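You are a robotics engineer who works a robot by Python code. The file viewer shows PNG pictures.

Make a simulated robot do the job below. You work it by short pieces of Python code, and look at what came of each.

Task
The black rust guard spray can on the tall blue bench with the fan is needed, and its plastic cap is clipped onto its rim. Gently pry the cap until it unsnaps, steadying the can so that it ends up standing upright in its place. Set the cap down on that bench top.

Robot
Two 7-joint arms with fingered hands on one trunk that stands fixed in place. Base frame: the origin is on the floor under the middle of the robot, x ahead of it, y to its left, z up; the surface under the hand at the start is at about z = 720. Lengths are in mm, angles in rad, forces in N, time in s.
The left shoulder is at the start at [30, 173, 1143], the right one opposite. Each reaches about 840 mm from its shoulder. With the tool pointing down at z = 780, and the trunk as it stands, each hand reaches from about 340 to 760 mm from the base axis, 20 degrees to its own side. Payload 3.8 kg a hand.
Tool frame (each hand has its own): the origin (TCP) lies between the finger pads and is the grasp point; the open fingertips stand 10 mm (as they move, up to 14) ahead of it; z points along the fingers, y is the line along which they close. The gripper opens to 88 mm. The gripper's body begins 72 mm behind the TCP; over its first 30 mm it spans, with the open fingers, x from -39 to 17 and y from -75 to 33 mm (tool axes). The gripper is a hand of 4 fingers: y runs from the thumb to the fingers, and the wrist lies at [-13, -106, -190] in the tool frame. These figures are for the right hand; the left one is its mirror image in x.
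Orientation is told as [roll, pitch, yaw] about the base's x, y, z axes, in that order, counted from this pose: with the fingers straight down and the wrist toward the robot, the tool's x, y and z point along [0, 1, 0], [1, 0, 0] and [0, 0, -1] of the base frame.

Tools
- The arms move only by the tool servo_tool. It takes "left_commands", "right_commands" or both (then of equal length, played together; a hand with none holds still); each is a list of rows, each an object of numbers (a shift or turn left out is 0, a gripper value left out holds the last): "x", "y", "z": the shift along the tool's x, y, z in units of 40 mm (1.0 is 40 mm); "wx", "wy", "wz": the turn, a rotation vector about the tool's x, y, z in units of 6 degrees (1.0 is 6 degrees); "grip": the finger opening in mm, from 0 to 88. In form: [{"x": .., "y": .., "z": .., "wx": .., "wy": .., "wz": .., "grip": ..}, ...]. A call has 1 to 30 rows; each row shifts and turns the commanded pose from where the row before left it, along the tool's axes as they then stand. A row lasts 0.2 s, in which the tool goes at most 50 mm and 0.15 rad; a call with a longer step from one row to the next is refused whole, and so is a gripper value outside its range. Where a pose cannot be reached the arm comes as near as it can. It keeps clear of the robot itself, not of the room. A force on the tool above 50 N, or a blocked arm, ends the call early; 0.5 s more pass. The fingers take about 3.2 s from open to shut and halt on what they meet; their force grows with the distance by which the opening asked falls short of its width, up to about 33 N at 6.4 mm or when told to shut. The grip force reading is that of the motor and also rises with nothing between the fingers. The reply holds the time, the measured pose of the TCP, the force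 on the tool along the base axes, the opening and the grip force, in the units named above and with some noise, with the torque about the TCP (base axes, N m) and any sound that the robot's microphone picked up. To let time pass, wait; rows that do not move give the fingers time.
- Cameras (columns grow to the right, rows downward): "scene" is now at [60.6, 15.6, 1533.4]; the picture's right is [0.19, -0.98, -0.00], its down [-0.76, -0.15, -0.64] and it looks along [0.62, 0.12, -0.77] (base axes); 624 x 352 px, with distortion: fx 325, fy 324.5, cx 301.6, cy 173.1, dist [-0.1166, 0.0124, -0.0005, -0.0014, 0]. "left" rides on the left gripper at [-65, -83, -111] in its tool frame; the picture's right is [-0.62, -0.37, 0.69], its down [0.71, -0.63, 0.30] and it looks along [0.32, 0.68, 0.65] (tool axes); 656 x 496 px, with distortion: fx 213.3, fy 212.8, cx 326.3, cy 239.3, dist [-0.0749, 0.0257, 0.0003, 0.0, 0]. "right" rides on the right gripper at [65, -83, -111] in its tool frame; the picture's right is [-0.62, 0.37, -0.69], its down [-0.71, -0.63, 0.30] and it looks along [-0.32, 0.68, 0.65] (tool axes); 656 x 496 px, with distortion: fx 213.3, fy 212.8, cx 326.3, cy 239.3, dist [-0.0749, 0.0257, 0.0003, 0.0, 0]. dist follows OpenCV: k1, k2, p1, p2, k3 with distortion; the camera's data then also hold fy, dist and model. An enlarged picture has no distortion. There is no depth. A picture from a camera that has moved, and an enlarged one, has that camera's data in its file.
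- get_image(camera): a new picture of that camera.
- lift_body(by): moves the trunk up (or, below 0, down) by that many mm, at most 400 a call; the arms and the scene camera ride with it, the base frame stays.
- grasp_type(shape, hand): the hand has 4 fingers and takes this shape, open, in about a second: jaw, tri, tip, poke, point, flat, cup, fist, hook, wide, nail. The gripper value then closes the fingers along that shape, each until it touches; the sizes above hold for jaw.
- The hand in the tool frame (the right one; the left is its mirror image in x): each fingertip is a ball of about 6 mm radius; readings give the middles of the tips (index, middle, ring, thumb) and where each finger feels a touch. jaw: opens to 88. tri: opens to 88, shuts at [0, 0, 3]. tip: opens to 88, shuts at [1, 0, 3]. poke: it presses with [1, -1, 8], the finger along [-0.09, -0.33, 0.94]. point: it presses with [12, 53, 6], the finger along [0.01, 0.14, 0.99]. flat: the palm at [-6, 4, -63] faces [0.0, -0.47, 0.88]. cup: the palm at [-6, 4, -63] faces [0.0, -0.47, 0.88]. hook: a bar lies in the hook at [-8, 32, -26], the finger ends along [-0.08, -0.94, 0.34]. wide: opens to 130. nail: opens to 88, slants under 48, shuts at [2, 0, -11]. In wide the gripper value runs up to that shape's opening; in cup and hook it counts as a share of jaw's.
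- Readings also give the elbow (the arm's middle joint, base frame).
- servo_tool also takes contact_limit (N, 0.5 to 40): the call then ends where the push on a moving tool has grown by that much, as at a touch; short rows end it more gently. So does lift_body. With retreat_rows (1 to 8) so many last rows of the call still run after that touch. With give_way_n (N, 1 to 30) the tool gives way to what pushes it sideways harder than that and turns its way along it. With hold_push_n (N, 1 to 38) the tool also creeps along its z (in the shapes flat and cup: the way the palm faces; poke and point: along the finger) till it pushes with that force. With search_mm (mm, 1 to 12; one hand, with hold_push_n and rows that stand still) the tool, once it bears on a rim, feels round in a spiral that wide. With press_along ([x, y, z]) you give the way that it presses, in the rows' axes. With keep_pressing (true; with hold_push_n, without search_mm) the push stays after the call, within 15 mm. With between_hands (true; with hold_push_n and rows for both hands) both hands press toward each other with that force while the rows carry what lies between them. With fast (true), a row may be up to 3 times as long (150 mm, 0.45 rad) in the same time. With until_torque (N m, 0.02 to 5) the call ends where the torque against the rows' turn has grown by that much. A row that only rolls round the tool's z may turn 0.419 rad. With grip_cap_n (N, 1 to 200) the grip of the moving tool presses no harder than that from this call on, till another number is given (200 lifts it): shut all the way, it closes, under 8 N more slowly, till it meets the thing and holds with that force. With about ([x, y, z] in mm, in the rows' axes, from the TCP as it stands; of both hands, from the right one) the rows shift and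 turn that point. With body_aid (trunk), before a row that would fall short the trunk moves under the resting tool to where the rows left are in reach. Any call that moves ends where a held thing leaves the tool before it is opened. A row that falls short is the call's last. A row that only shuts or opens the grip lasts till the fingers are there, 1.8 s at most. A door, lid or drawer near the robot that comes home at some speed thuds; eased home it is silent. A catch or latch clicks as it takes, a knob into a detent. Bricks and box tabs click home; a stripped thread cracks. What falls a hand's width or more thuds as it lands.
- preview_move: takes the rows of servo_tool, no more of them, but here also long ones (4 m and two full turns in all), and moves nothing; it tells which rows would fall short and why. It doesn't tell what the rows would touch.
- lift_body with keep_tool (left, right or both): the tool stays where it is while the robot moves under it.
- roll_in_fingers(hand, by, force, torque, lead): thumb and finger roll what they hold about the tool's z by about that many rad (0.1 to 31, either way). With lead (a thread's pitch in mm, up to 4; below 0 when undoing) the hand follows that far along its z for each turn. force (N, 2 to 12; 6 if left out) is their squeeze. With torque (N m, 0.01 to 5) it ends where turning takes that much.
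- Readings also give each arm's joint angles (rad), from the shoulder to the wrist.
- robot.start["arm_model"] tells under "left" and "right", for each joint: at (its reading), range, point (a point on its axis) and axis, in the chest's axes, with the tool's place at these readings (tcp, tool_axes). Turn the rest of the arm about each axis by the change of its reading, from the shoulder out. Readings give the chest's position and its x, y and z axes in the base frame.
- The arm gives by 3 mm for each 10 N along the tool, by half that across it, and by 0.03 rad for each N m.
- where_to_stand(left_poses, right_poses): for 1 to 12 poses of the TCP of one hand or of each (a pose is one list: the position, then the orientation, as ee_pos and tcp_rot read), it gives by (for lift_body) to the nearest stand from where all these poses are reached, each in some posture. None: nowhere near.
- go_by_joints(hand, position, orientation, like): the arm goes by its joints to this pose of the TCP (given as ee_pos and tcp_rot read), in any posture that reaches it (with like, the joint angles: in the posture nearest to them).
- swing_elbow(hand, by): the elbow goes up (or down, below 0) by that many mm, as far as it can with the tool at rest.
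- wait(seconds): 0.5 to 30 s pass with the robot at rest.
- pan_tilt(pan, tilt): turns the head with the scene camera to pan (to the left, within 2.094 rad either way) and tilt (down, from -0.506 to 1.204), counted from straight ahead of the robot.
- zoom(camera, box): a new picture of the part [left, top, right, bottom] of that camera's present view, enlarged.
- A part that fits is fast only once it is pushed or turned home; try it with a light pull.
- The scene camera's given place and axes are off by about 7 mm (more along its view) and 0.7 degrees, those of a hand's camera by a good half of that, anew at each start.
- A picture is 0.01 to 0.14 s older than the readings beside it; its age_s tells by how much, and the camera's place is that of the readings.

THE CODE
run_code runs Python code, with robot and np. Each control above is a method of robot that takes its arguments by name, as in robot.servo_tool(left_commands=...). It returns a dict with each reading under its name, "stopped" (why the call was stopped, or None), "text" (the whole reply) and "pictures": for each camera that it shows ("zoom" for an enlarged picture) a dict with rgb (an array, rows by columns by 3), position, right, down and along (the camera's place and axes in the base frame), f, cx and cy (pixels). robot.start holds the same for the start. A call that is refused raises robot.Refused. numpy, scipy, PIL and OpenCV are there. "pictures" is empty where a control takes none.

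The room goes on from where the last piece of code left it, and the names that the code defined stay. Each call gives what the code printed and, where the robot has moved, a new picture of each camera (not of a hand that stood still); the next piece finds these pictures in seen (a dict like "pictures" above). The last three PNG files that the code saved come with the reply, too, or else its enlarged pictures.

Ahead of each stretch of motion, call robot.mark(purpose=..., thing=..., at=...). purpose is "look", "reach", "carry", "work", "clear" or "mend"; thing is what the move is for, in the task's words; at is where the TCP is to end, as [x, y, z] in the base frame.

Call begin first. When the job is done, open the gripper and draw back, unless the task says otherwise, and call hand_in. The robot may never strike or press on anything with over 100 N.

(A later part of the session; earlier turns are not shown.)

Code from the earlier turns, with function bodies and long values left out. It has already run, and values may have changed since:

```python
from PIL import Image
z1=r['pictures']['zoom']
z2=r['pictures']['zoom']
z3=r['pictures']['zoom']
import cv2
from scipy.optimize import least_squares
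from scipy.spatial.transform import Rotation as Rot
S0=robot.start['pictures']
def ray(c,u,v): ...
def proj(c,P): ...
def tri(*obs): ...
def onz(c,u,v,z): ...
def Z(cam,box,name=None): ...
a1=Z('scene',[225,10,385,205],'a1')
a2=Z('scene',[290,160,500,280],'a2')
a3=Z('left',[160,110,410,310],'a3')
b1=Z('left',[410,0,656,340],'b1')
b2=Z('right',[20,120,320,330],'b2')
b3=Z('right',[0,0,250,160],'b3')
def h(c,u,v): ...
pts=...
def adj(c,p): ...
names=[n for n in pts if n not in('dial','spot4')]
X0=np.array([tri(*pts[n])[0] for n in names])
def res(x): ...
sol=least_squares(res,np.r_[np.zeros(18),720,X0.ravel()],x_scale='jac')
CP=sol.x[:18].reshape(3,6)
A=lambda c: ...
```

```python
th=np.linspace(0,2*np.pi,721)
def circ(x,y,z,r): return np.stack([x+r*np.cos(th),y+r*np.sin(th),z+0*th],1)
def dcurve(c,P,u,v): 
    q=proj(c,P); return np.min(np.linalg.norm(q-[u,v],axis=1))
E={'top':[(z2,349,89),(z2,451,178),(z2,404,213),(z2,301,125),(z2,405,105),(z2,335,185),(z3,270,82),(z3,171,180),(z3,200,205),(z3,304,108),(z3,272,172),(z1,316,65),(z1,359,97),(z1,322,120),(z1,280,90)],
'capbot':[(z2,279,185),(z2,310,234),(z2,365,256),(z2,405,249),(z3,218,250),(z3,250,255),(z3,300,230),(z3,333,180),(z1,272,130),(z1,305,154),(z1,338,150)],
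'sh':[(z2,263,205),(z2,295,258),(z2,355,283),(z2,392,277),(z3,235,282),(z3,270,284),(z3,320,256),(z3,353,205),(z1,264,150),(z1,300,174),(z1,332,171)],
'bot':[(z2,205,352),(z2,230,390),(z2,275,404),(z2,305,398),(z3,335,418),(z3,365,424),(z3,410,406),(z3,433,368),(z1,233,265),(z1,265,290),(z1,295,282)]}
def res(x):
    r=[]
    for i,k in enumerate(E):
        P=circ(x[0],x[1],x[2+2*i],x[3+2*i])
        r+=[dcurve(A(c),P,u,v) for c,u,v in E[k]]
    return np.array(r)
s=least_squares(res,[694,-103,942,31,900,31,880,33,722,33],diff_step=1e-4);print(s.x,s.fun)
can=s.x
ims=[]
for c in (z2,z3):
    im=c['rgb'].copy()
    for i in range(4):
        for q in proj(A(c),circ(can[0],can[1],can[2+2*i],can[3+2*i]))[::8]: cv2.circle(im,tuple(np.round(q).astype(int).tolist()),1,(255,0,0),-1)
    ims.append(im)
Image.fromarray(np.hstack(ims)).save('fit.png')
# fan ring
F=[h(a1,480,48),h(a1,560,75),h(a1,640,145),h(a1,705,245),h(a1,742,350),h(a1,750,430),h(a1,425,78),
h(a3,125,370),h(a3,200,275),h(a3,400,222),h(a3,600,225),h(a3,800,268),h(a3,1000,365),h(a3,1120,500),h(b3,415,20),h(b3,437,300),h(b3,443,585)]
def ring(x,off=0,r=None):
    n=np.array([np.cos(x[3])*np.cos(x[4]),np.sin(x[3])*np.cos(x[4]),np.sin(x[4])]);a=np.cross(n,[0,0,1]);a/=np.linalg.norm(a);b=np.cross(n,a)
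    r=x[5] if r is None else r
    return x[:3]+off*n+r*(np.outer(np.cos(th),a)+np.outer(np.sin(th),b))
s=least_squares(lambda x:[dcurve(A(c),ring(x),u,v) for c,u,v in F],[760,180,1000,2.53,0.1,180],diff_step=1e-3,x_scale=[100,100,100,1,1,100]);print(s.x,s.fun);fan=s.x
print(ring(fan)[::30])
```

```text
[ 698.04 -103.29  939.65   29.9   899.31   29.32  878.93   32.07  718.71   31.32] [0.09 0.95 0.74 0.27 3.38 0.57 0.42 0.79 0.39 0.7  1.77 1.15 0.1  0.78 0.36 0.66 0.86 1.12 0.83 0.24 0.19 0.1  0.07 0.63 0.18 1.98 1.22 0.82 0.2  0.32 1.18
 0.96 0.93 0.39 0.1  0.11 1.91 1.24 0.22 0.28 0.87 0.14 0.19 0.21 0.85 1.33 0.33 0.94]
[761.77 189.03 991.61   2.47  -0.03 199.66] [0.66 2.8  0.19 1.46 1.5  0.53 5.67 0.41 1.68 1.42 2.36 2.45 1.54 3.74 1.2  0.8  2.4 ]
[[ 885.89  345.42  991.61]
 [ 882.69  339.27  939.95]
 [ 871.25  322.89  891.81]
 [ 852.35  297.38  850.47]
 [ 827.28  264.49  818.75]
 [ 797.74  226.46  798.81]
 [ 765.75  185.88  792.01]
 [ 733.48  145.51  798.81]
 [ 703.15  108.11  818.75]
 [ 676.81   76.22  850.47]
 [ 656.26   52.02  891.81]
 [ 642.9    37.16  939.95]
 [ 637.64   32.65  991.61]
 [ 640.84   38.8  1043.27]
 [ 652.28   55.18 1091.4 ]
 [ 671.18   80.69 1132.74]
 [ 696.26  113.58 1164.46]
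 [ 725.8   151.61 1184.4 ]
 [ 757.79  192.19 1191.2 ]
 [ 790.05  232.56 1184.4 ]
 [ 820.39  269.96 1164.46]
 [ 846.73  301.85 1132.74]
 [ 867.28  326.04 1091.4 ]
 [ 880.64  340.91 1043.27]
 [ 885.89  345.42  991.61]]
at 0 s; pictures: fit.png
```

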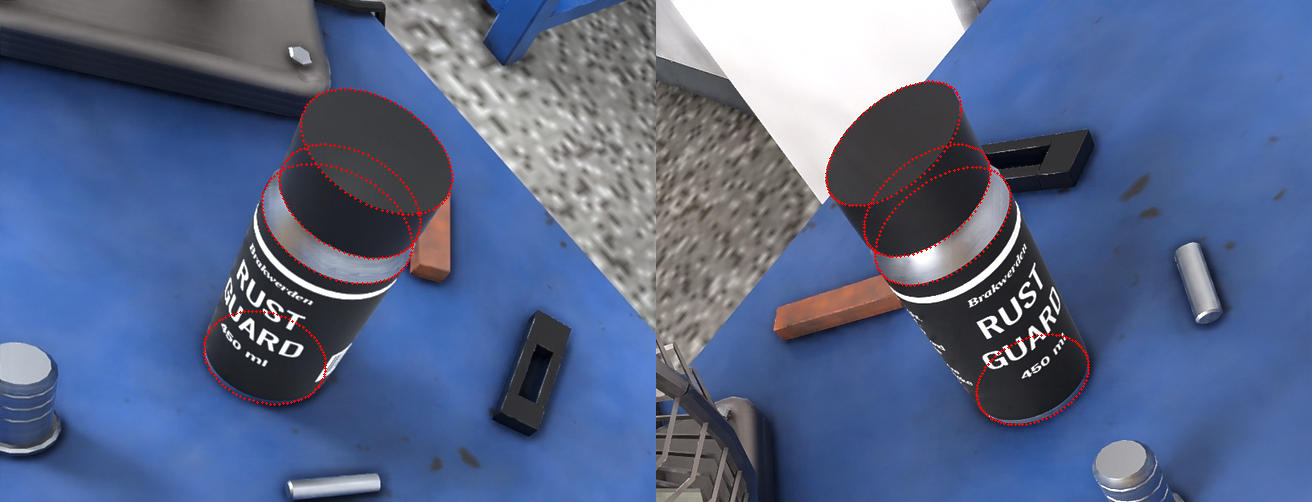

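```python
R0=np.array([[0,1,0],[1,0,0],[0,0,-1.]]).T
def rpy2R(e): return Rot.from_euler('xyz',e).as_matrix()@R0
def R2rpy(R): return Rot.from_matrix(R@R0.T).as_euler('xyz')
AM=robot.start['arm_model']; chest=np.array(robot.start['chest position'])
def fk(side,q):
    m=AM[side];R=np.eye(3);t=np.zeros(3);J=[]
    for i in range(7):
        p=np.array(m['point'][i]);a=np.array(m['axis'][i]);J.append(R@p+t+chest)
        Ri=Rot.from_rotvec(a*(q[i]-m['at'][i])).as_matrix()
        t=t+R@(p-Ri@p);R=R@Ri
    return R@np.array(m['tcp'])+t+chest,R@np.array(m['tool_axes']).T,np.array(J)
def ik(side,P,R,q0):
    rg=np.array(AM[side]['range'])
    def f(q):
        p,r,_=fk(side,q);return np.r_[p-P,300*Rot.from_matrix(r@R.T).as_rotvec(),2*(q-q0)]
    s=least_squares(f,np.clip(q0,rg[:,0]+.01,rg[:,1]-.01),bounds=(rg[:,0],rg[:,1]));return s.x,np.linalg.norm(s.fun[:6])
def Rside(phi,p):
    phi,p=np.radians([phi,p]);z=np.array([np.cos(phi)*np.cos(p),np.sin(phi)*np.cos(p),-np.sin(p)]);y=np.array([-np.sin(phi),np.cos(phi),0]);return np.stack([np.cross(y,z),y,z],1)
C=np.array([697.,-103.3])
# wall: vertical seam seen in two cameras
def vline(*obs):
    M=[];b=[]
    for c,u,v in obs:
        p,d=ray(A(c),u,v);n=np.array([-d[1],d[0]]);n/=np.linalg.norm(n);M.append(n);b.append(n@p[:2])
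    return np.linalg.lstsq(np.array(M),np.array(b),rcond=None)[0]
print('wall corner',vline(h(b1,716,150),h(b1,692,20),h(b2,1260,620),h(S0['right'],978,352),h(S0['scene'],1100,55)))
qL0=np.array(robot.start['left_joint angles']);qR0=np.array(robot.start['right_joint angles'])
for phi in(-25,-35,-45):
  for p in (15,25):
    R=Rside(phi,p);q,e=ik('left',np.r_[C,848],R,qL0);J=fk('left',q)[2];print(phi,p,q,round(e,1),'elb',J[3],'wr',J[5],'cam',np.r_[C,848]+R@[-65,-83,-111])
for yaw in (30,45,55):
  for t in (0,10):
    R=rpy2R([0,0,np.radians(yaw)])@Rot.from_rotvec([0,-np.radians(t),0]).as_matrix();q,e=ik('right',np.r_[C,920],R,qR0);J=fk('right',q)[2];print(yaw,t,q,round(e,1),'elb',J[3],'wr',J[5],'cam',np.r_[C,920]+R@[65,-83,-111])
print(robot.where_to_stand(left_poses=[[*C,848,*R2rpy(Rside(-35,20))]],right_poses=[[*C,920,0,0,0.785],[*C,990,0,0,0.785],[420,-230,740,0,0,0.3]])['text'])
```

```text
wall corner [ 994.97 -494.16]
-25 15 [-0.17  1.86  0.5   0.77  0.35 -1.16  0.46] 0.1 elb [ 320.08   66.88 1052.89] wr [ 483.07 -120.29  884.9 ] cam [ 580.   -140.32  939.51]
-25 25 [-0.21  1.78  0.45  0.83  0.59 -1.11  0.28] 0.1 elb [ 326.81   65.55 1080.19] wr [ 491.42 -124.18  916.73] cam [ 595.64 -147.62  953.82]
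-35 15 [-0.16  1.74  0.3   0.95  0.31 -1.05  0.63] 0.1 elb [ 333.87   86.05 1082.18] wr [483.37 -82.91 884.9 ] cam [ 575.35 -119.44  939.51]
-35 25 [-0.24  1.66  0.2   1.    0.58 -0.94  0.48] 0.1 elb [ 335.36   75.01 1114.17] wr [490.92 -88.19 916.73] cam [ 589.49 -129.34  953.82]
-45 15 [-0.14  1.68  0.19  1.04  0.15 -0.93  0.79] 0.1 elb [ 340.94  102.82 1097.9 ] wr [490.16 -46.14 884.91] cam [574.39 -98.07 939.51]
-45 25 [-0.27  1.59  0.02  1.08  0.42 -0.78  0.71] 0.1 elb [ 337.74   78.3  1134.47] wr [496.68 -52.65 916.74] cam [ 586.6  -110.28  953.82]
30 0 [ 0.08  1.18  0.16  0.94 -0.23  0.48 -0.51] 0.1 elb [ 339.07 -221.76 1222.25] wr [ 611.6  -167.22 1109.83] cam [ 592.62  -88.51 1031.  ]
30 10 [-0.04  1.14 -0.01  1.07 -0.38  0.32 -0.34] 0.0 elb [ 335.   -197.65 1246.14] wr [ 595.05 -138.52 1109.15] cam [ 583.48  -72.67 1018.03]
45 0 [ 0.13  1.28  0.26  0.73 -0.12  0.71 -0.9 ] 0.1 elb [ 344.8  -224.69 1190.8 ] wr [ 631.01 -187.13 1109.82] cam [ 592.35 -116.03 1031.  ]
45 10 [ 0.11  1.18  0.24  0.98 -0.32  0.46 -0.78] 0.1 elb [ 337.8  -229.78 1221.91] wr [ 607.62 -163.69 1109.15] cam [ 579.42 -103.1  1018.03]
55 0 [ 0.11  1.4   0.25  0.46 -0.02  0.95 -1.12] 0.3 elb [ 350.35 -206.17 1156.56] wr [ 646.36 -197.28 1109.82] cam [ 596.15 -134.01 1031.  ]
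55 10 [ 0.16  1.23  0.33  0.87 -0.24  0.6  -1.06] 0.1 elb [ 340.71 -235.57 1203.53] wr [ 619.45 -178.28 1109.15] cam [ 581.17 -123.52 1018.03]
by: None
at 0 s; pictures: scene
```

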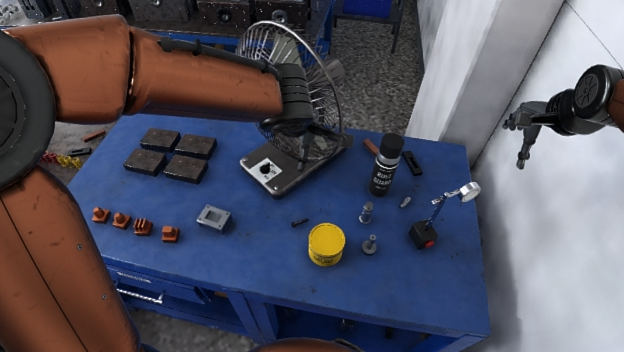

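```python
def W(**k): return robot.where_to_stand(**{a:[[float(x) for x in p] for p in b] for a,b in k.items()})['text']
for phi in (-25,-35,-45):
    for p in (15,25): print('L',phi,p,W(left_poses=[[*C,848,*R2rpy(Rside(phi,p))]]))
def Rtop(yaw,t=0,s=0): return rpy2R([0,0,np.radians(yaw)])@Rot.from_rotvec([0,-np.radians(t),0]).as_matrix()@Rot.from_rotvec([np.radians(s),0,0]).as_matrix()
for yaw in (0,20,30,45):
    for t in (0,10):
        print('R',yaw,t,[W(right_poses=[[*C,z,*R2rpy(Rtop(yaw,t))]]) for z in (920,960,990)])
print(W(right_poses=[[420,-230,740,0,0,0.3]]))
```

```text
L -25 15 by: -100.0
L -25 25 by: -100.0
L -35 15 by: -100.0
L -35 25 by: -100.0
L -45 15 by: -100.0
L -45 25 by: -100.0
R 0 0 ['by: 0.0', 'by: 0.0', 'by: 0.0']
R 0 10 ['by: 0.0', 'by: 0.0', 'by: 0.0']
R 20 0 ['by: 0.0', 'by: 0.0', 'by: 0.0']
R 20 10 ['by: 0.0', 'by: 0.0', 'by: 0.0']
R 30 0 ['by: 0.0', 'by: 0.0', 'by: 0.0']
R 30 10 ['by: 0.0', 'by: 0.0', 'by: 0.0']
R 45 0 ['by: None', 'by: None', 'by: None']
R 45 10 ['by: 0.0', 'by: 0.0', 'by: 0.0']
by: 0.0
at 0 s; pictures: scene
```

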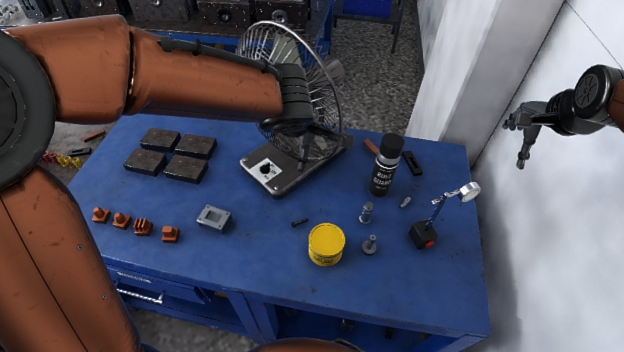

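```python
from scipy.spatial.transform import Slerp, RotationSpline
from scipy.interpolate import CubicSpline, PchipInterpolator
st=robot.start
def pose(side,s=None):
    s=s or st; return np.array(s[side+'_ee_pos'],float),rpy2R(s[side+'_tcp_rot'])
def torows(P0,Rr,poses,grips=None):
    rows=[];P,R=P0,Rr
    for i,(p,r) in enumerate(poses):
        d=R.T@(p-P)/40;w=np.degrees(Rot.from_matrix(R.T@r).as_rotvec())/6
        row=dict(zip(['x','y','z','wx','wy','wz'],[float(v) for v in np.r_[d,w]]))
        if grips is not None and grips[i] is not None: row['grip']=float(grips[i])
        rows.append(row);P,R=p,r
    return rows
def bez(ctrl,s):
    c=np.array(ctrl,float)
    while len(c)>1: c=c[:-1]*(1-s)+c[1:]*s
    return c[0]
def path(ctrl,Ra,Rb,n,r0=0,r1=1,ease=0.6):
    sl=Slerp([0,1],Rot.from_matrix([Ra,Rb]));out=[]
    E=lambda t:(1-ease)*t+ease*(3*t*t-2*t**3)
    for i in range(1,n+1):
        t=i/n;out.append((bez(ctrl,E(t)),sl(np.clip(E(np.clip((t-r0)/(r1-r0),0,1)),0,1)).as_matrix()))
    return out
PL,RL=pose('left');PR,RR=pose('right')
for phi,p in ((-35,20),(-45,20),(-45,30)):
    Rg=Rside(phi,p);G=np.r_[C,850]
    pre=G-70*Rg[:,2]
    ps=path([PL,[500,0,980],pre],RL,Rg,18)+path([pre,G],Rg,Rg,4)
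    r=robot.preview_move(left_commands=torows(PL,RL,ps));print(phi,p,r['text'])
print(r.keys())
```

```text
-35 20 every row is in reach
left fingertips at the last pose, as now bent (base frame): [[729.0, -65.0, 854.0], [726.0, -62.0, 841.0], [720.0, -58.0, 829.0], [670.0, -145.0, 850.0]]
-45 20 every row is in reach
left fingertips at the last pose, as now bent (base frame): [[735.0, -72.0, 855.0], [733.0, -68.0, 841.0], [727.0, -63.0, 829.0], [663.0, -140.0, 850.0]]
-45 30 every row is in reach
left fingertips at the last pose, as now bent (base frame): [[735.0, -72.0, 854.0], [732.0, -67.0, 841.0], [725.0, -60.0, 831.0], [663.0, -140.0, 850.0]]
dict_keys(['stopped', 'text', 'every row is in reach', 'left fingertips at the last pose, as now bent (base frame)', 'pictures'])
at 0 s; pictures: scene
```

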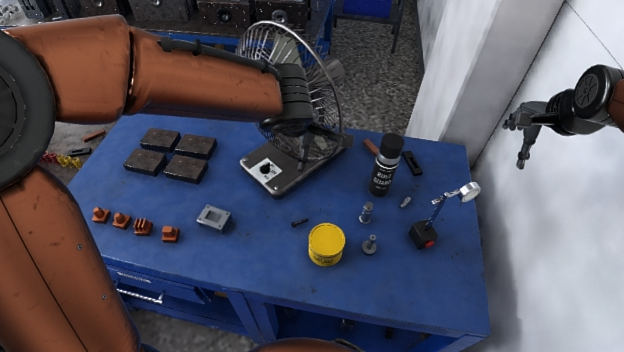

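```python
def handpts(side):
    S=[]
    def seg(a,b,r,n=5):
        for t in np.linspace(0,1,n): S.append([*(np.array(a)*(1-t)+np.array(b)*t),r])
    for x in (8,-9,-27):
        seg([x,50,3],[x,52,-25],10,3);seg([x,52,-25],[x,24,-68],12,3)
    seg([0,-50,1],[0,-42,-45],10,3);seg([0,-42,-45],[0,-30,-85],20,3)
    for x in (-2,-20): seg([x,15,-75],[x,-50,-115],22,4)
    seg([-13,-64,-134],[-13,-106,-190],45,3)
    seg([20,-75,-130],[65,-83,-111],22,3)
    S=np.array(S,float)
    if side=='left':S[:,0]*=-1
    return S
def dcyl(P,c,n,r,a,b):
    d=P-c;hh=d@n;rr=np.linalg.norm(d-np.outer(hh,n),axis=1)
    e=np.stack([rr-r,np.maximum(a-hh,hh-b)],1)
    return np.linalg.norm(np.maximum(e,0),axis=1)+np.minimum(e.max(1),0)
Zv=np.array([0,0,1.]);fn=np.array([np.cos(fan[3]),np.sin(fan[3]),0])
OB={'fan':(fan[:3],fn,203,-60,50),'fanfront':(fan[:3],fn,150,0,90),'pin':([581,-71,720],Zv,16,0,80),'flange':([488,-89,720],Zv,25,0,71),'tin':([452,26,720],Zv,50,0,86),
'post':([547,-232,720],Zv,8,0,222),'dbase':([547,-232,720],Zv,42,0,60),'darm':([560,-225,890],Zv,35,0,40),'dial':([590,-303,860],Zv,35,0,82),'can':([*C,720],Zv,33,0,220)}
def clear(side,ps,q0):
    H=handpts(side);out={};q=q0
    for i,(p,r) in enumerate(ps):
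        q,e=ik(side,p,r,q);J=fk(side,q)[2]
        P=np.vstack([H[:,:3]@r.T+p,np.linspace(J[3],J[5],6)]);rad=np.r_[H[:,3],[55]*6]
        for k,o in OB.items():
            d=(dcyl(P,np.array(o[0],float),*o[1:])-rad).min()
            if k not in out or d<out[k][0]: out[k]=(round(float(d)),i)
        d=(P[:,1]-rad+490).min()
        if 'wall' not in out or d<out['wall'][0]: out['wall']=(round(float(d)),i)
    return out
RgL=Rside(-38,20);GL=np.r_[C,848]
preL=GL-62*RgL[:,2]
psL=path([PL,[490,20,960],preL-70*RgL[:,2]-25*RgL[:,1],preL],RL,RgL,18,r1=0.85)
print(preL,clear('left',psL,qL0));print(clear('left',path([preL,GL],RgL,RgL,4),qL0))
RgR=Rtop(30);preR=np.r_[C,1000]
psR=path([PR,[660,-140,1120],preR],RR,RgR,18)
print(clear('right',psR,qR0))
a=psL+path([preL,GL],RgL,RgL,4);b=psR+path([preR,[*C,918]],RgR,RgR,4)
print(robot.preview_move(left_commands=torows(PL,RL,a),right_commands=torows(PR,RR,b))['text'])
def hh(a,b):
    HL,HR=handpts('left'),handpts('right');o=[]
    for (p,r),(p2,r2) in zip(a,b):
        X=HL[:,:3]@r.T+p;Y=HR[:,:3]@r2.T+p2
        o.append(round(float((np.linalg.norm(X[:,None]-Y[None],axis=2)-HL[:,3:4]-HR[:,3][None]).min())))
    return o
print(hh(a,b))
def mx(rows): return max(40*np.linalg.norm([r['x'],r['y'],r['z']]) for r in rows),max(np.radians(6)*np.linalg.norm([r['wx'],r['wy'],r['wz']]) for r in rows)
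print(mx(torows(PL,RL,a)),mx(torows(PR,RR,b)))
```

```text
[651.09 -67.43 869.21] {'fan': (22, 8), 'fanfront': (62, 5), 'pin': (65, 17), 'flange': (71, 17), 'tin': (58, 16), 'post': (123, 17), 'dbase': (126, 17), 'darm': (87, 15), 'dial': (153, 17), 'can': (30, 17), 'wall': (373, 17)}
{'fan': (29, 0), 'fanfront': (100, 0), 'pin': (37, 3), 'flange': (55, 3), 'tin': (55, 2), 'post': (89, 3), 'dbase': (110, 3), 'darm': (54, 3), 'dial': (128, 3), 'can': (7, 3), 'wall': (337, 3)}
{'fan': (73, 17), 'fanfront': (147, 17), 'pin': (203, 17), 'flange': (244, 17), 'tin': (271, 17), 'post': (142, 17), 'dbase': (234, 17), 'darm': (111, 17), 'dial': (151, 17), 'can': (50, 17), 'wall': (146, 0)}
every row is in reach
left fingertips at the last pose, as now bent (base frame): [[730.0, -67.0, 852.0], [728.0, -64.0, 839.0], [722.0, -59.0, 827.0], [667.0, -144.0, 848.0]]
right fingertips at the last pose, as now bent (base frame): [[737.0, -74.0, 916.0], [744.0, -86.0, 915.0], [751.0, -98.0, 918.0], [653.0, -128.0, 917.0]]
[201, 192, 184, 176, 170, 165, 161, 159, 157, 154, 152, 145, 136, 128, 119, 111, 104, 99, 86, 67, 44, 29]
(np.float64(25.96091139230255), np.float64(0.12622999945929)) (np.float64(25.11249999999996), np.float64(0.03770773075296386))
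at 0 s; pictures: scene
```

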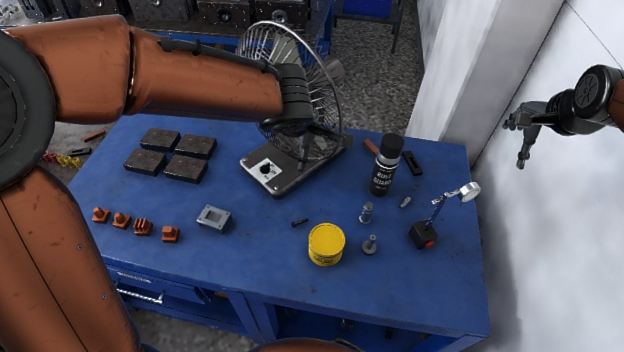

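```python
RgL=Rside(-33,18);GL=np.r_[C,848]
preL=GL-60*RgL[:,2]
psL=path([PL,[455,-10,1010],[555,-75,905],preL],RL,RgL,18,r1=0.85)
print(preL,clear('left',psL,qL0));print(clear('left',path([preL,GL],RgL,RgL,4),qL0))
preR=np.r_[C,985]
psR=path([PR,[670,-125,1110],preR],RR,RgR,18)
a=psL+path([preL,GL+4*RgL[:,2]],RgL,RgL,4);b=psR+path([preR,[*C,918]],RgR,RgR,4)
print(robot.preview_move(left_commands=torows(PL,RL,a),right_commands=torows(PR,RR,b))['text'])
print(hh(a,b),mx(torows(PL,RL,a)),mx(torows(PR,RR,b)))
```

```text
[649.14 -72.22 866.54] {'fan': (35, 17), 'fanfront': (83, 0), 'pin': (58, 17), 'flange': (60, 17), 'tin': (56, 17), 'post': (108, 13), 'dbase': (119, 16), 'darm': (71, 13), 'dial': (144, 15), 'can': (29, 17), 'wall': (364, 16)}
{'fan': (36, 0), 'fanfront': (105, 0), 'pin': (34, 3), 'flange': (49, 3), 'tin': (56, 1), 'post': (81, 3), 'dbase': (98, 3), 'darm': (45, 3), 'dial': (120, 3), 'can': (7, 3), 'wall': (334, 3)}
every row is in reach
left fingertips at the last pose, as now bent (base frame): [[730.0, -66.0, 851.0], [728.0, -64.0, 838.0], [722.0, -60.0, 825.0], [674.0, -148.0, 847.0]]
right fingertips at the last pose, as now bent (base frame): [[737.0, -74.0, 916.0], [745.0, -86.0, 915.0], [752.0, -98.0, 918.0], [653.0, -128.0, 917.0]]
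[197, 185, 172, 161, 151, 145, 142, 140, 140, 140, 140, 138, 135, 130, 120, 110, 102, 96, 83, 63, 41, 29] (np.float64(26.555571054641955), np.float64(0.13244256890742923)) (np.float64(23.179786438049938), np.float64(0.03770773075296386))
at 0 s; pictures: scene
```

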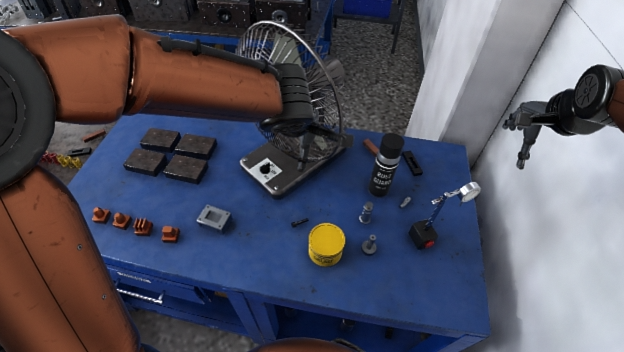

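```python
robot.mark(purpose='reach',thing='black rust guard spray can',at=[float(v) for v in GL])
st=robot.servo_tool(left_commands=torows(PL,RL,psL),right_commands=torows(PR,RR,psR))
print(st['text']);print(preL,R2rpy(RgL),preR)
```

```text
time: 5.8
left_ee_pos: [648.8, -73.5, 866.3]
left_tcp_rot: [-1.254, 0.001, 0.992]
left_contact_force: [0.0, 0.5, 0.2]
left_torque: [0.02, -0.04, -0.02]
left_width: 87.5
left_grasp_force: 0.1
left_shape: jaw
left_fingertips: [[-4.7, 48.9, 2.6], [9.0, 49.1, 3.5], [23.2, 49.4, -0.3], [-0.1, -50.0, 1.7]]
left_joint angles: [-0.768, 1.641, -0.592, 1.391, 0.871, -0.833, 1.332]
left_elbow: [276.0, -39.7, 1161.8]
right_ee_pos: [695.8, -101.8, 982.8]
right_tcp_rot: [-0.003, -0.001, 0.523]
right_contact_force: [0.2, -0.7, -0.2]
right_torque: [0.04, -0.03, 0.01]
right_width: 87.6
right_grasp_force: 0.0
right_shape: jaw
right_fingertips: [[4.7, 49.1, 2.3], [-8.1, 49.9, 2.8], [-22.9, 50.0, 0.6], [0.4, -49.9, 0.6]]
right_joint angles: [0.026, 1.063, 0.129, 0.972, -0.201, 0.564, -0.476]
right_elbow: [329.4, -218.9, 1261.2]
left joints allow a turn about the tool's z of: [5.76, -6.283]
right joints allow a turn about the tool's z of: [0.873, -0.349]
trunk travel left (down, up): [-150.0, 440.0]
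chest position: [0.4, 0.2, 1142.0]
chest axes: [[1.0, 0.0, -0.0002], [0.0, 1.0, 0.0001], [0.0002, -0.0001, 1.0]]
head pan, tilt: [0.192, 0.881]
[649.14 -72.22 866.54] [-1.26  0.    0.99] [ 697.  -103.3  985. ]
at 6 s; pictures: scene, right, left
```

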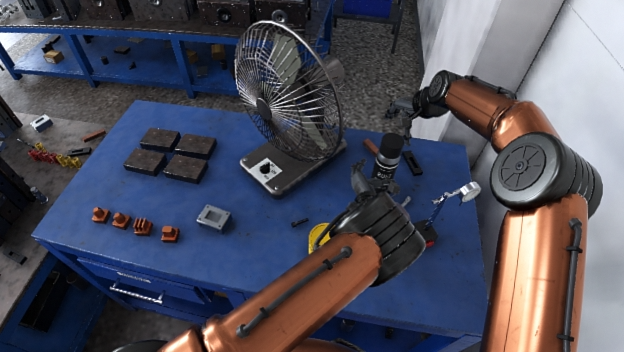

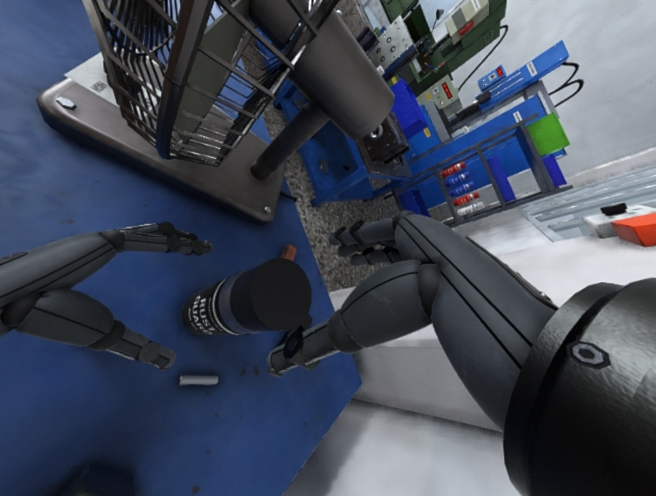

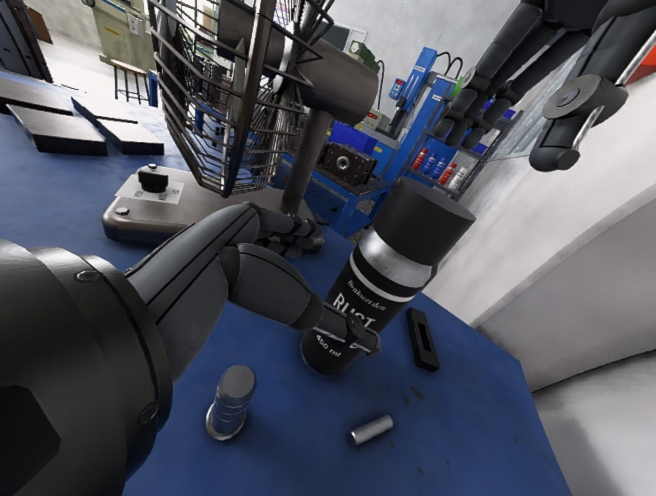

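```python
S1={k:dict(v) for k,v in seen.items()}
for k,i in (('scene',0),('right',1),('left',2)): S1[k]['id']=i
c1=Z('left',[280,160,500,390]);c1['id']=2
c2=Z('right',[140,210,350,390]);c2['id']=1
def tips(side,s=None):
    s=s or st;p,r=pose(side,s);return np.array(s[side+'_fingertips'])@r.T+p
def over(c,name,cn=None):
    cn=can if cn is None else cn
    im=cv2.resize(c['rgb'],None,fx=2,fy=2,interpolation=cv2.INTER_CUBIC)
    im=(255*(im/255.)**0.65).astype(np.uint8)
    for i in range(4):
        for q in proj(A(c),circ(cn[0],cn[1],cn[2+2*i],cn[3+2*i]))[::16]: cv2.circle(im,tuple(np.round(q*2+.5).astype(int).tolist()),1,(255,0,0),-1)
    for sd in ('left','right'):
        for q in proj(A(c),tips(sd)): cv2.circle(im,tuple(np.round(q*2+.5).astype(int).tolist()),3,(0,255,0),-1)
    Image.fromarray(im).save(name+'.png')
over(c1,'c1');over(c2,'c2')
```

```text
at 6 s; pictures: c1.png, c2.png
```

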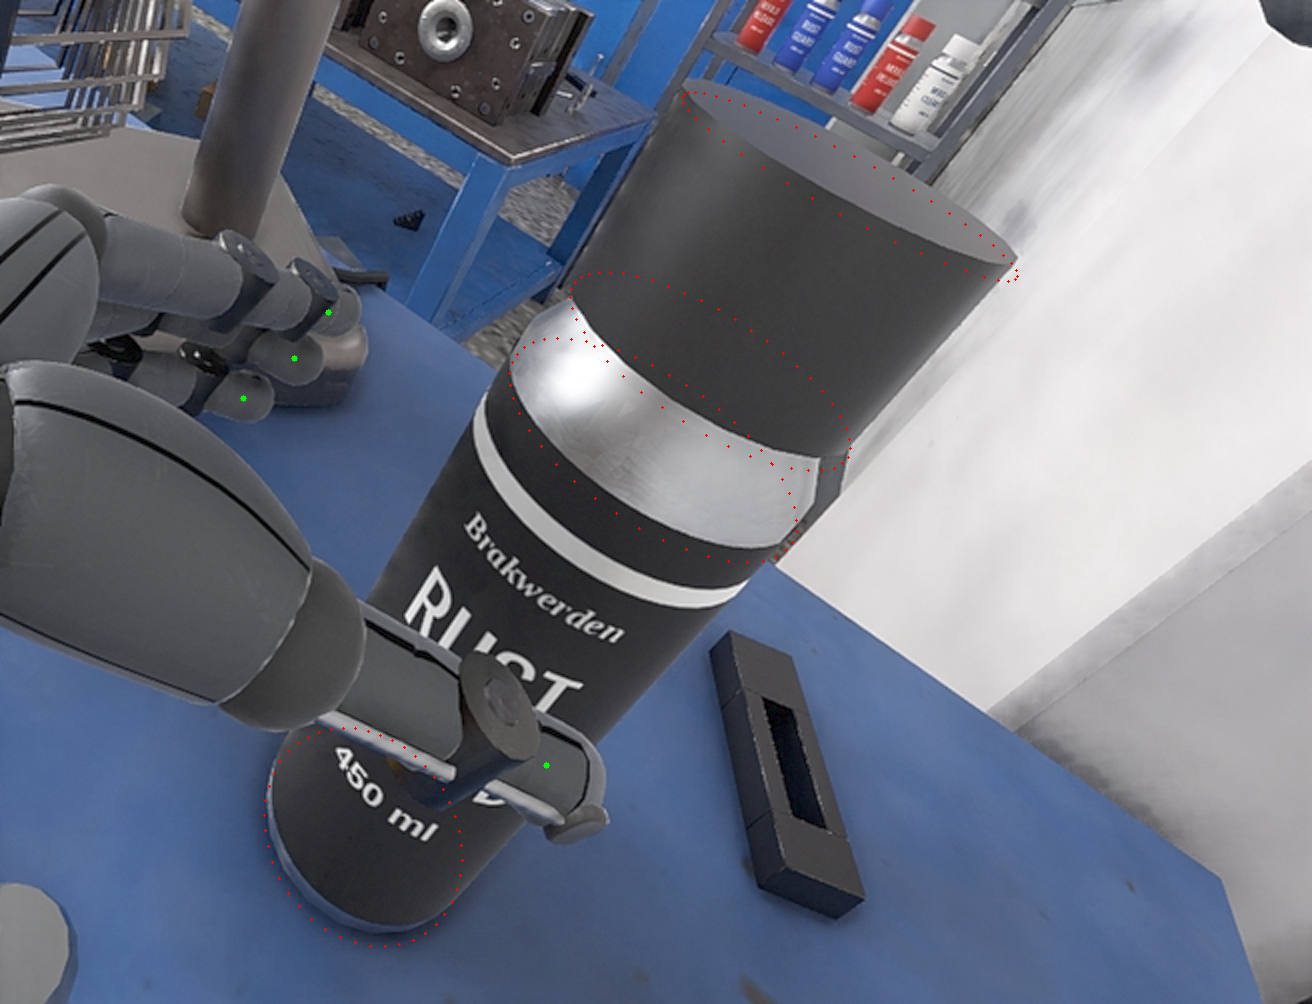

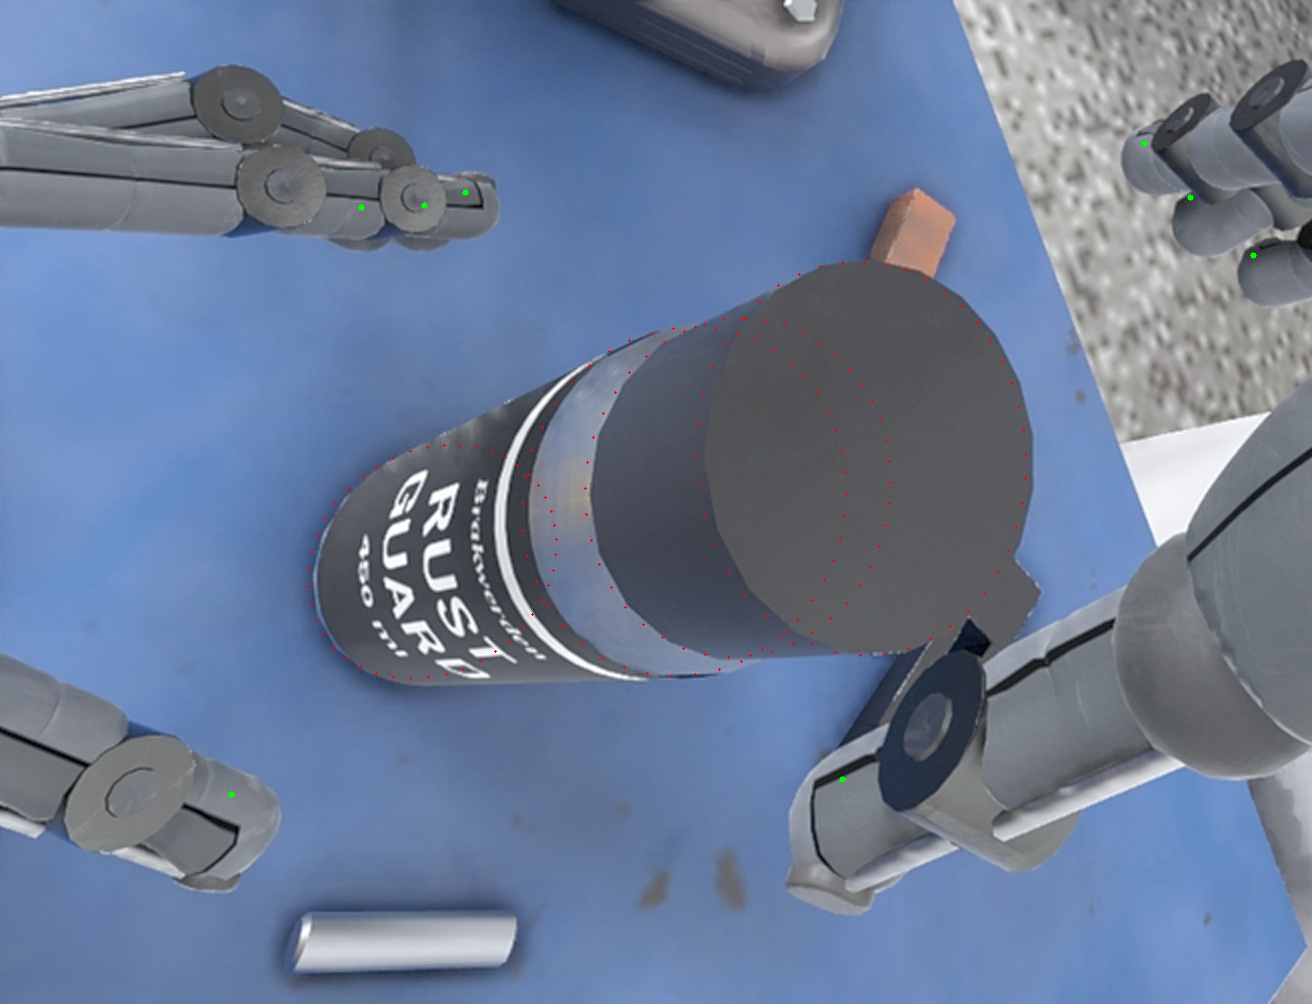

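```python
pts['spot1'].append(h(c2,730,880));pts['spot2'].append(h(c2,655,891));pts['corner']+= [h(c1,1221,878),h(c2,1305,947)]
pts['knob'].append((S1['left'],238,380))
E['top']+=[h(c1,684,86),h(c1,1016,258),h(c1,850,143),h(c1,850,208),h(c1,760,98),h(c1,950,251),h(c2,860,261),h(c2,1032,450),h(c2,990,328),h(c2,860,654),h(c2,706,455),h(c2,748,594),h(c2,740,330)]
E['capbot']+=[h(c1,572,300),h(c1,620,358),h(c1,700,415),h(c1,790,453),h(c2,590,495),h(c2,625,385),h(c2,628,603),h(c2,690,650)]
E['sh']+=[h(c1,511,365),h(c1,570,462),h(c1,670,528),h(c1,760,547),h(c2,529,515),h(c2,555,410),h(c2,575,635)]
E['bot']+=[h(c1,267,805),h(c1,305,897),h(c1,385,934),h(c2,313,578),h(c2,345,657),h(c2,335,510)]
TL,TR=tips('left'),tips('right')
KN=[(h(c1,334,311),TL[0]),(h(c1,295,358),TL[1]),(h(c1,247,397),TL[2]),(h(c1,555,775),TL[3]),
(h(c2,1154,162),TR[0]),(h(c2,1204,222),TR[1]),(h(c2,1270,274),TR[2]),(h(c2,846,820),TR[3]),(h(c2,468,207),TL[0]),(h(c2,240,820),TL[3])]
names=[n for n in pts if n not in('dial','spot4','captop')]
X0=np.array([tri(*pts[n])[0] for n in names])
def dcirc(c,x,y,z,r,u,v):
    q=proj(c,circ(x,y,z,r)[::4]);a=q[:-1];b=q[1:]-a;w=np.array([u,v])-a
    t=np.clip((w*b).sum(1)/(b*b).sum(1),0,1);d=np.linalg.norm(w-t[:,None]*b,axis=1);i=d.argmin()
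    return d[i]*np.sign(b[i,0]*w[i,1]-b[i,1]*w[i,0])
def res(x):
    cp=x[:18].reshape(3,6); zb=x[18]; cn=x[19:29]; X=x[29:].reshape(-1,3); r=[];cache={}
    def AA(c):
        if id(c) not in cache: cache[id(c)]=adj(c,cp[c['id']])
        return cache[id(c)]
    for n,P in zip(names,X):
        for c,u,v in pts[n]: r+=list((proj(AA(c),P)[0]-[u,v])/1.0)
        if n.startswith(('spot','corner')): r.append((P[2]-zb)/0.3)
    for (c,u,v),P in KN: r+=list((proj(AA(c),P)[0]-[u,v])/2.5)
    for i,k in enumerate(E): r+=[dcirc(AA(c),cn[0],cn[1],cn[2+2*i],cn[3+2*i],u,v)/1.2 for c,u,v in E[k]]
    r.append((zb-720)/4)
    for i,s in enumerate([1,.55,.55]): r+=list(cp[i,:3]/(np.array([4,4,6])*s))+list(cp[i,3:]/(0.008*s))
    return np.array(r)
sol=least_squares(res,np.r_[CP.ravel(),720,can,X0.ravel()],x_scale='jac',loss='soft_l1',max_nfev=30)
CP=sol.x[:18].reshape(3,6);can=sol.x[19:29];print(CP[:,:3],np.degrees(CP[:,3:]),sol.x[18],sol.cost,np.abs(sol.fun).max());print(can)
for n,P in zip(names,sol.x[29:].reshape(-1,3)): print(n,P)
```

```text
[[ 1.63 -3.82 -1.59]
 [-0.75 -4.51  5.44]
 [ 1.19  1.5  -1.57]] [[-0.14 -0.32 -0.54]
 [ 0.31  0.04  0.04]
 [ 0.09  0.07  0.42]] 721.9307065254474 28.761423505825004 2.7521739550961173
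[ 699.26 -100.45  939.9    29.72  900.16   29.42  880.07   32.21  721.9    31.79]
flange [490.02 -86.23 790.72]
knob [583.   -67.7  799.83]
post [ 549.25 -229.41  940.67]
spot1 [ 742.5  -223.36  721.93]
spot2 [ 722.   -212.39  721.96]
spot3 [ 627.73 -297.7   721.93]
corner [ 961.57 -405.31  721.93]
cornerN [ 312.92 -407.48  721.91]
yellow [454.58  28.19 805.22]
fanbolt1 [620.01 204.19 757.89]
fanbolt2 [709.28 331.43 758.01]
lab [687.43 203.9  755.59]
at 6 s; pictures: none, as the robot has not moved
```

```python
C=np.array([698.7,-101.2])
GL=np.r_[C,848]+3*RgL[:,2]
P,R=pose('left')
ps=path([P,GL],R,RgL,6)
rows=torows(P,R,ps,[None]*5+[82])+[{'grip':70},{'grip':50},{'grip':50}]
robot.mark(purpose='reach',thing='black rust guard spray can',at=[float(v) for v in GL])
st=robot.servo_tool(left_commands=rows)
print(st['text']);print(GL)
```

```text
time: 9.3
left_ee_pos: [702.9, -100.7, 848.1]
left_tcp_rot: [-1.259, 0.0, 0.997]
left_contact_force: [0.9, -0.6, -0.7]
left_mean force: [0.06, -0.63, 0.13]
left_torque: [0.0, -0.02, 0.01]
left_width: 67.5
left_grasp_force: 33.2
left_shape: jaw
left_fingertips: [[-5.1, 36.8, 5.3], [9.2, 37.2, 3.4], [22.4, 38.0, 0.4], [-0.9, -32.0, 3.3]]
left_touch: [[-6.1, 34.7, -7.6], [8.5, 34.0, 3.1], [23.2, 34.7, 0.6], [-1.6, -29.6, -3.9]]
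left_joint angles: [-0.632, 1.791, -0.581, 0.942, 1.058, -0.709, 1.021]
left_elbow: [290.8, -17.8, 1107.6]
right_ee_pos: [697.9, -102.6, 984.6]
right_tcp_rot: [-0.003, -0.001, 0.522]
right_contact_force: [-0.4, -0.3, -0.1]
right_mean force: [0.04, 0.08, 0.21]
right_torque: [0.0, 0.02, 0.01]
right_width: 87.6
right_grasp_force: 0.1
right_shape: jaw
right_fingertips: [[4.7, 49.1, 2.3], [-8.1, 49.9, 2.8], [-22.9, 50.0, 0.6], [0.4, -49.9, 0.6]]
right_joint angles: [0.026, 1.065, 0.129, 0.967, -0.201, 0.567, -0.478]
right_elbow: [327.8, -221.0, 1260.8]
left joints allow a turn about the tool's z of: [1.745, -2.793]
trunk travel left (down, up): [-150.0, 440.0]
chest position: [0.7, 0.1, 1142.0]
chest axes: [[1.0, 0.0, -0.0005], [0.0, 1.0, 0.0002], [0.0005, -0.0002, 1.0]]
head pan, tilt: [0.192, 0.881]
[ 701.09 -102.75  847.07]
at 9 s; pictures: scene, left
```

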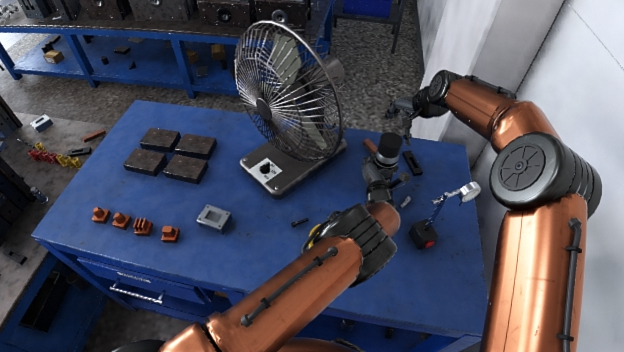

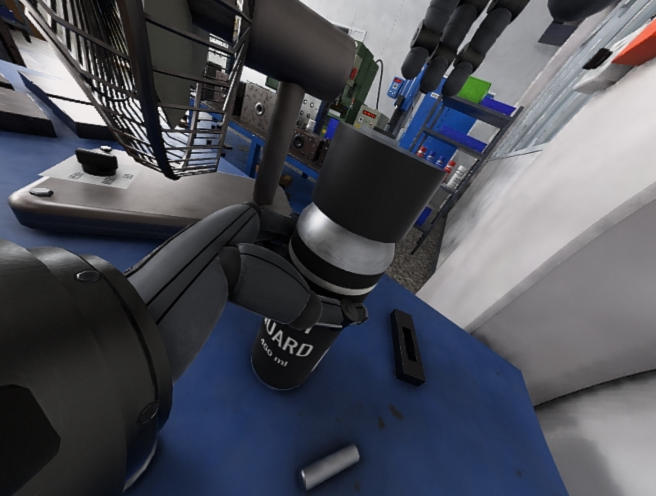

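```python
d1=Z('left',[230,100,470,400]);d1['id']=2
d2=Z('right',[140,210,350,390]);d2['id']=1
over(d1,'c1');over(d2,'c2')
```

```text
at 9 s; pictures: c1.png, c2.png
```

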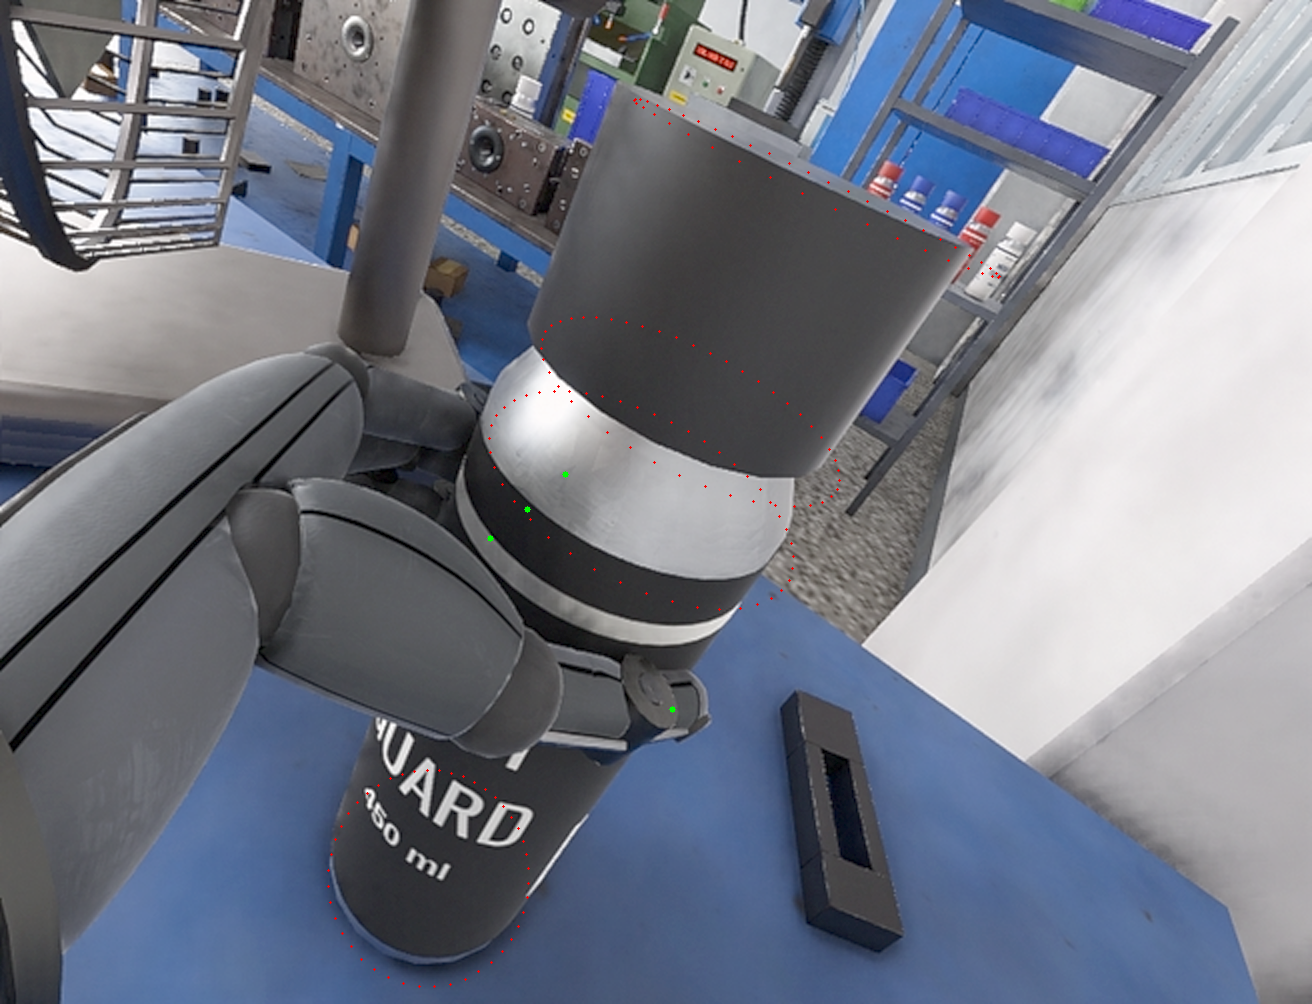

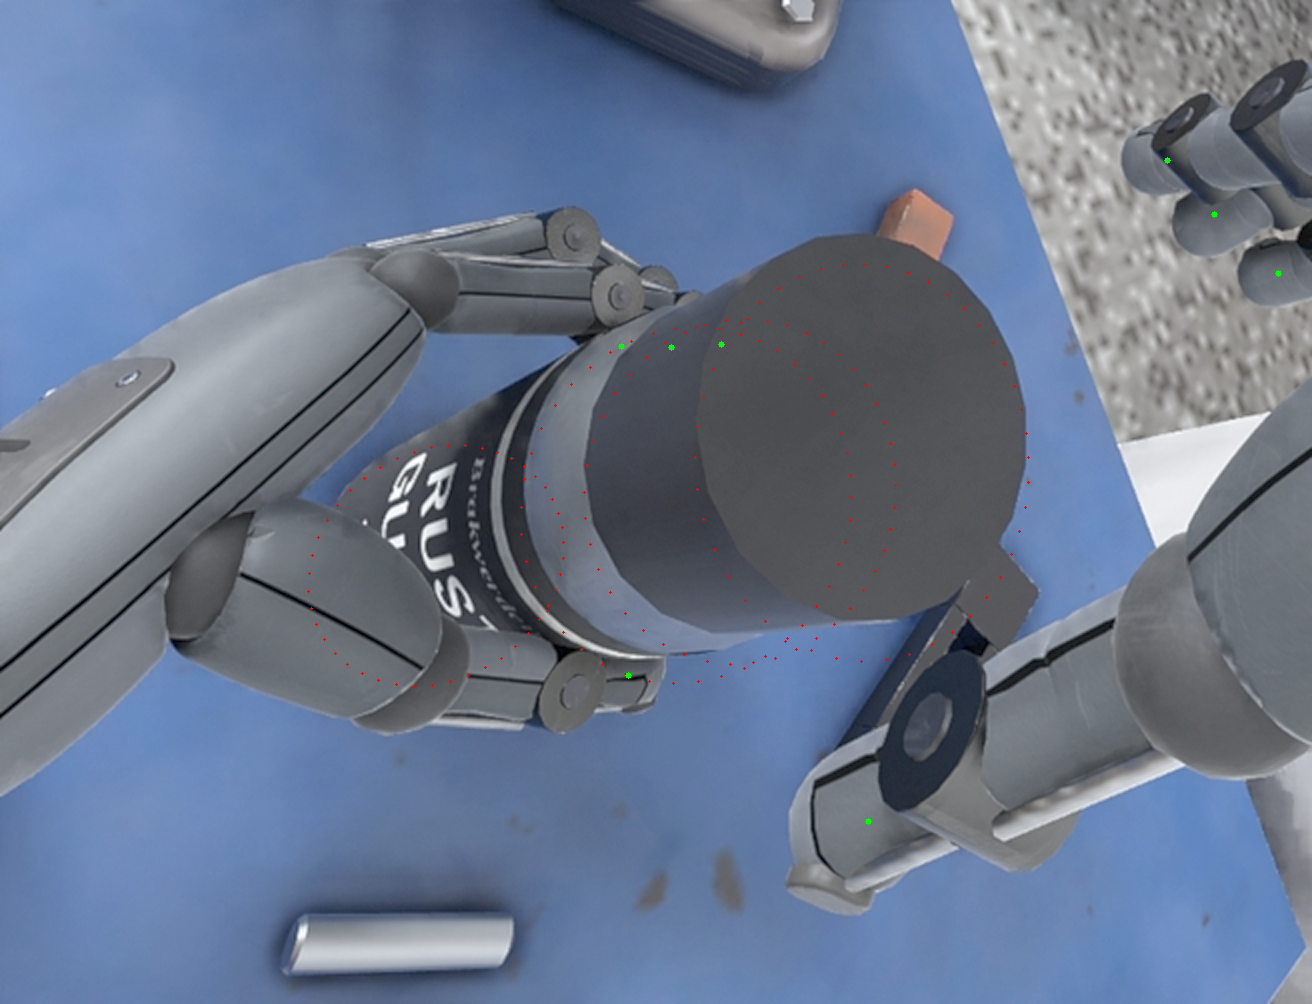

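```python
dd=onz(A(c2),*h(c2,864,426)[1:],940)-onz(A(c2),*h(c2,869,457)[1:],940)
Cc=C+dd[:2];print(dd,Cc,tri((A(d2),*h(d2,862,427)[1:]),(A(d1),*h(d1,775,155)[1:])))
GR=np.r_[Cc,919]+3*RgR[:,0]-1.0*RgR[:,1]
P=np.array([696.9,-102.4,984.0])
ps=path([P,[*GR[:2],955],GR],RgR,RgR,6)
rows=torows(P,RgR,ps,[None]*4+[84,78])+[{'grip':66},{'grip':46},{'grip':46}]
robot.mark(purpose='reach',thing='plastic cap',at=[float(v) for v in GR])
st=robot.servo_tool(right_commands=rows)
print(st['text']);print(GR)
```

```text
[1.02 4.62 0.  ] [699.72 -96.58] (array([696.17, -95.01, 941.39]), [0.9, 0.9])
time: 13.7
left_ee_pos: [701.6, -101.3, 849.6]
left_tcp_rot: [-1.259, -0.003, 0.998]
left_contact_force: [-1.1, -1.1, -0.4]
left_mean force: [-0.35, -0.18, 0.14]
left_torque: [0.03, -0.07, 0.07]
left_width: 64.1
left_grasp_force: 33.0
left_shape: jaw
left_fingertips: [[-4.4, 37.7, 4.8], [9.2, 37.7, 2.9], [23.0, 38.5, -0.6], [0.1, -31.5, 4.0]]
left_touch: [[-4.8, 34.7, -8.6], [9.6, 33.8, 3.2], [22.8, 35.2, 1.7], [0.2, -29.1, -2.4]]
left_joint angles: [-0.635, 1.787, -0.579, 0.949, 1.059, -0.712, 1.021]
left_elbow: [288.8, -19.0, 1108.5]
right_ee_pos: [697.8, -96.5, 919.2]
right_tcp_rot: [-0.003, -0.001, 0.522]
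right_contact_force: [0.4, 0.6, -0.2]
right_mean force: [0.19, 0.14, -0.22]
right_torque: [0.02, -0.01, -0.07]
right_width: 49.2
right_grasp_force: 21.2
right_shape: jaw
right_fingertips: [[4.7, 32.4, 3.4], [-8.9, 32.6, 3.2], [-22.9, 26.7, -0.1], [-0.3, -31.4, 3.9]]
right_touch: [[5.1, 28.7, 3.3], [-8.8, 27.9, 2.6], [-19.5, 24.5, 0.4], [0.6, -26.2, 2.5]]
right_joint angles: [0.052, 1.171, 0.127, 0.967, -0.208, 0.459, -0.496]
right_elbow: [340.0, -216.4, 1222.9]
right joints allow a turn about the tool's z of: [1.047, -0.349]
trunk travel left (down, up): [-150.0, 440.0]
chest position: [0.9, 0.1, 1142.0]
chest axes: [[1.0, 0.0, -0.0007], [0.0, 1.0, 0.0002], [0.0007, -0.0002, 1.0]]
head pan, tilt: [0.192, 0.881]
[697.35 -94.48 919.  ]
at 14 s; pictures: scene, right, left
```

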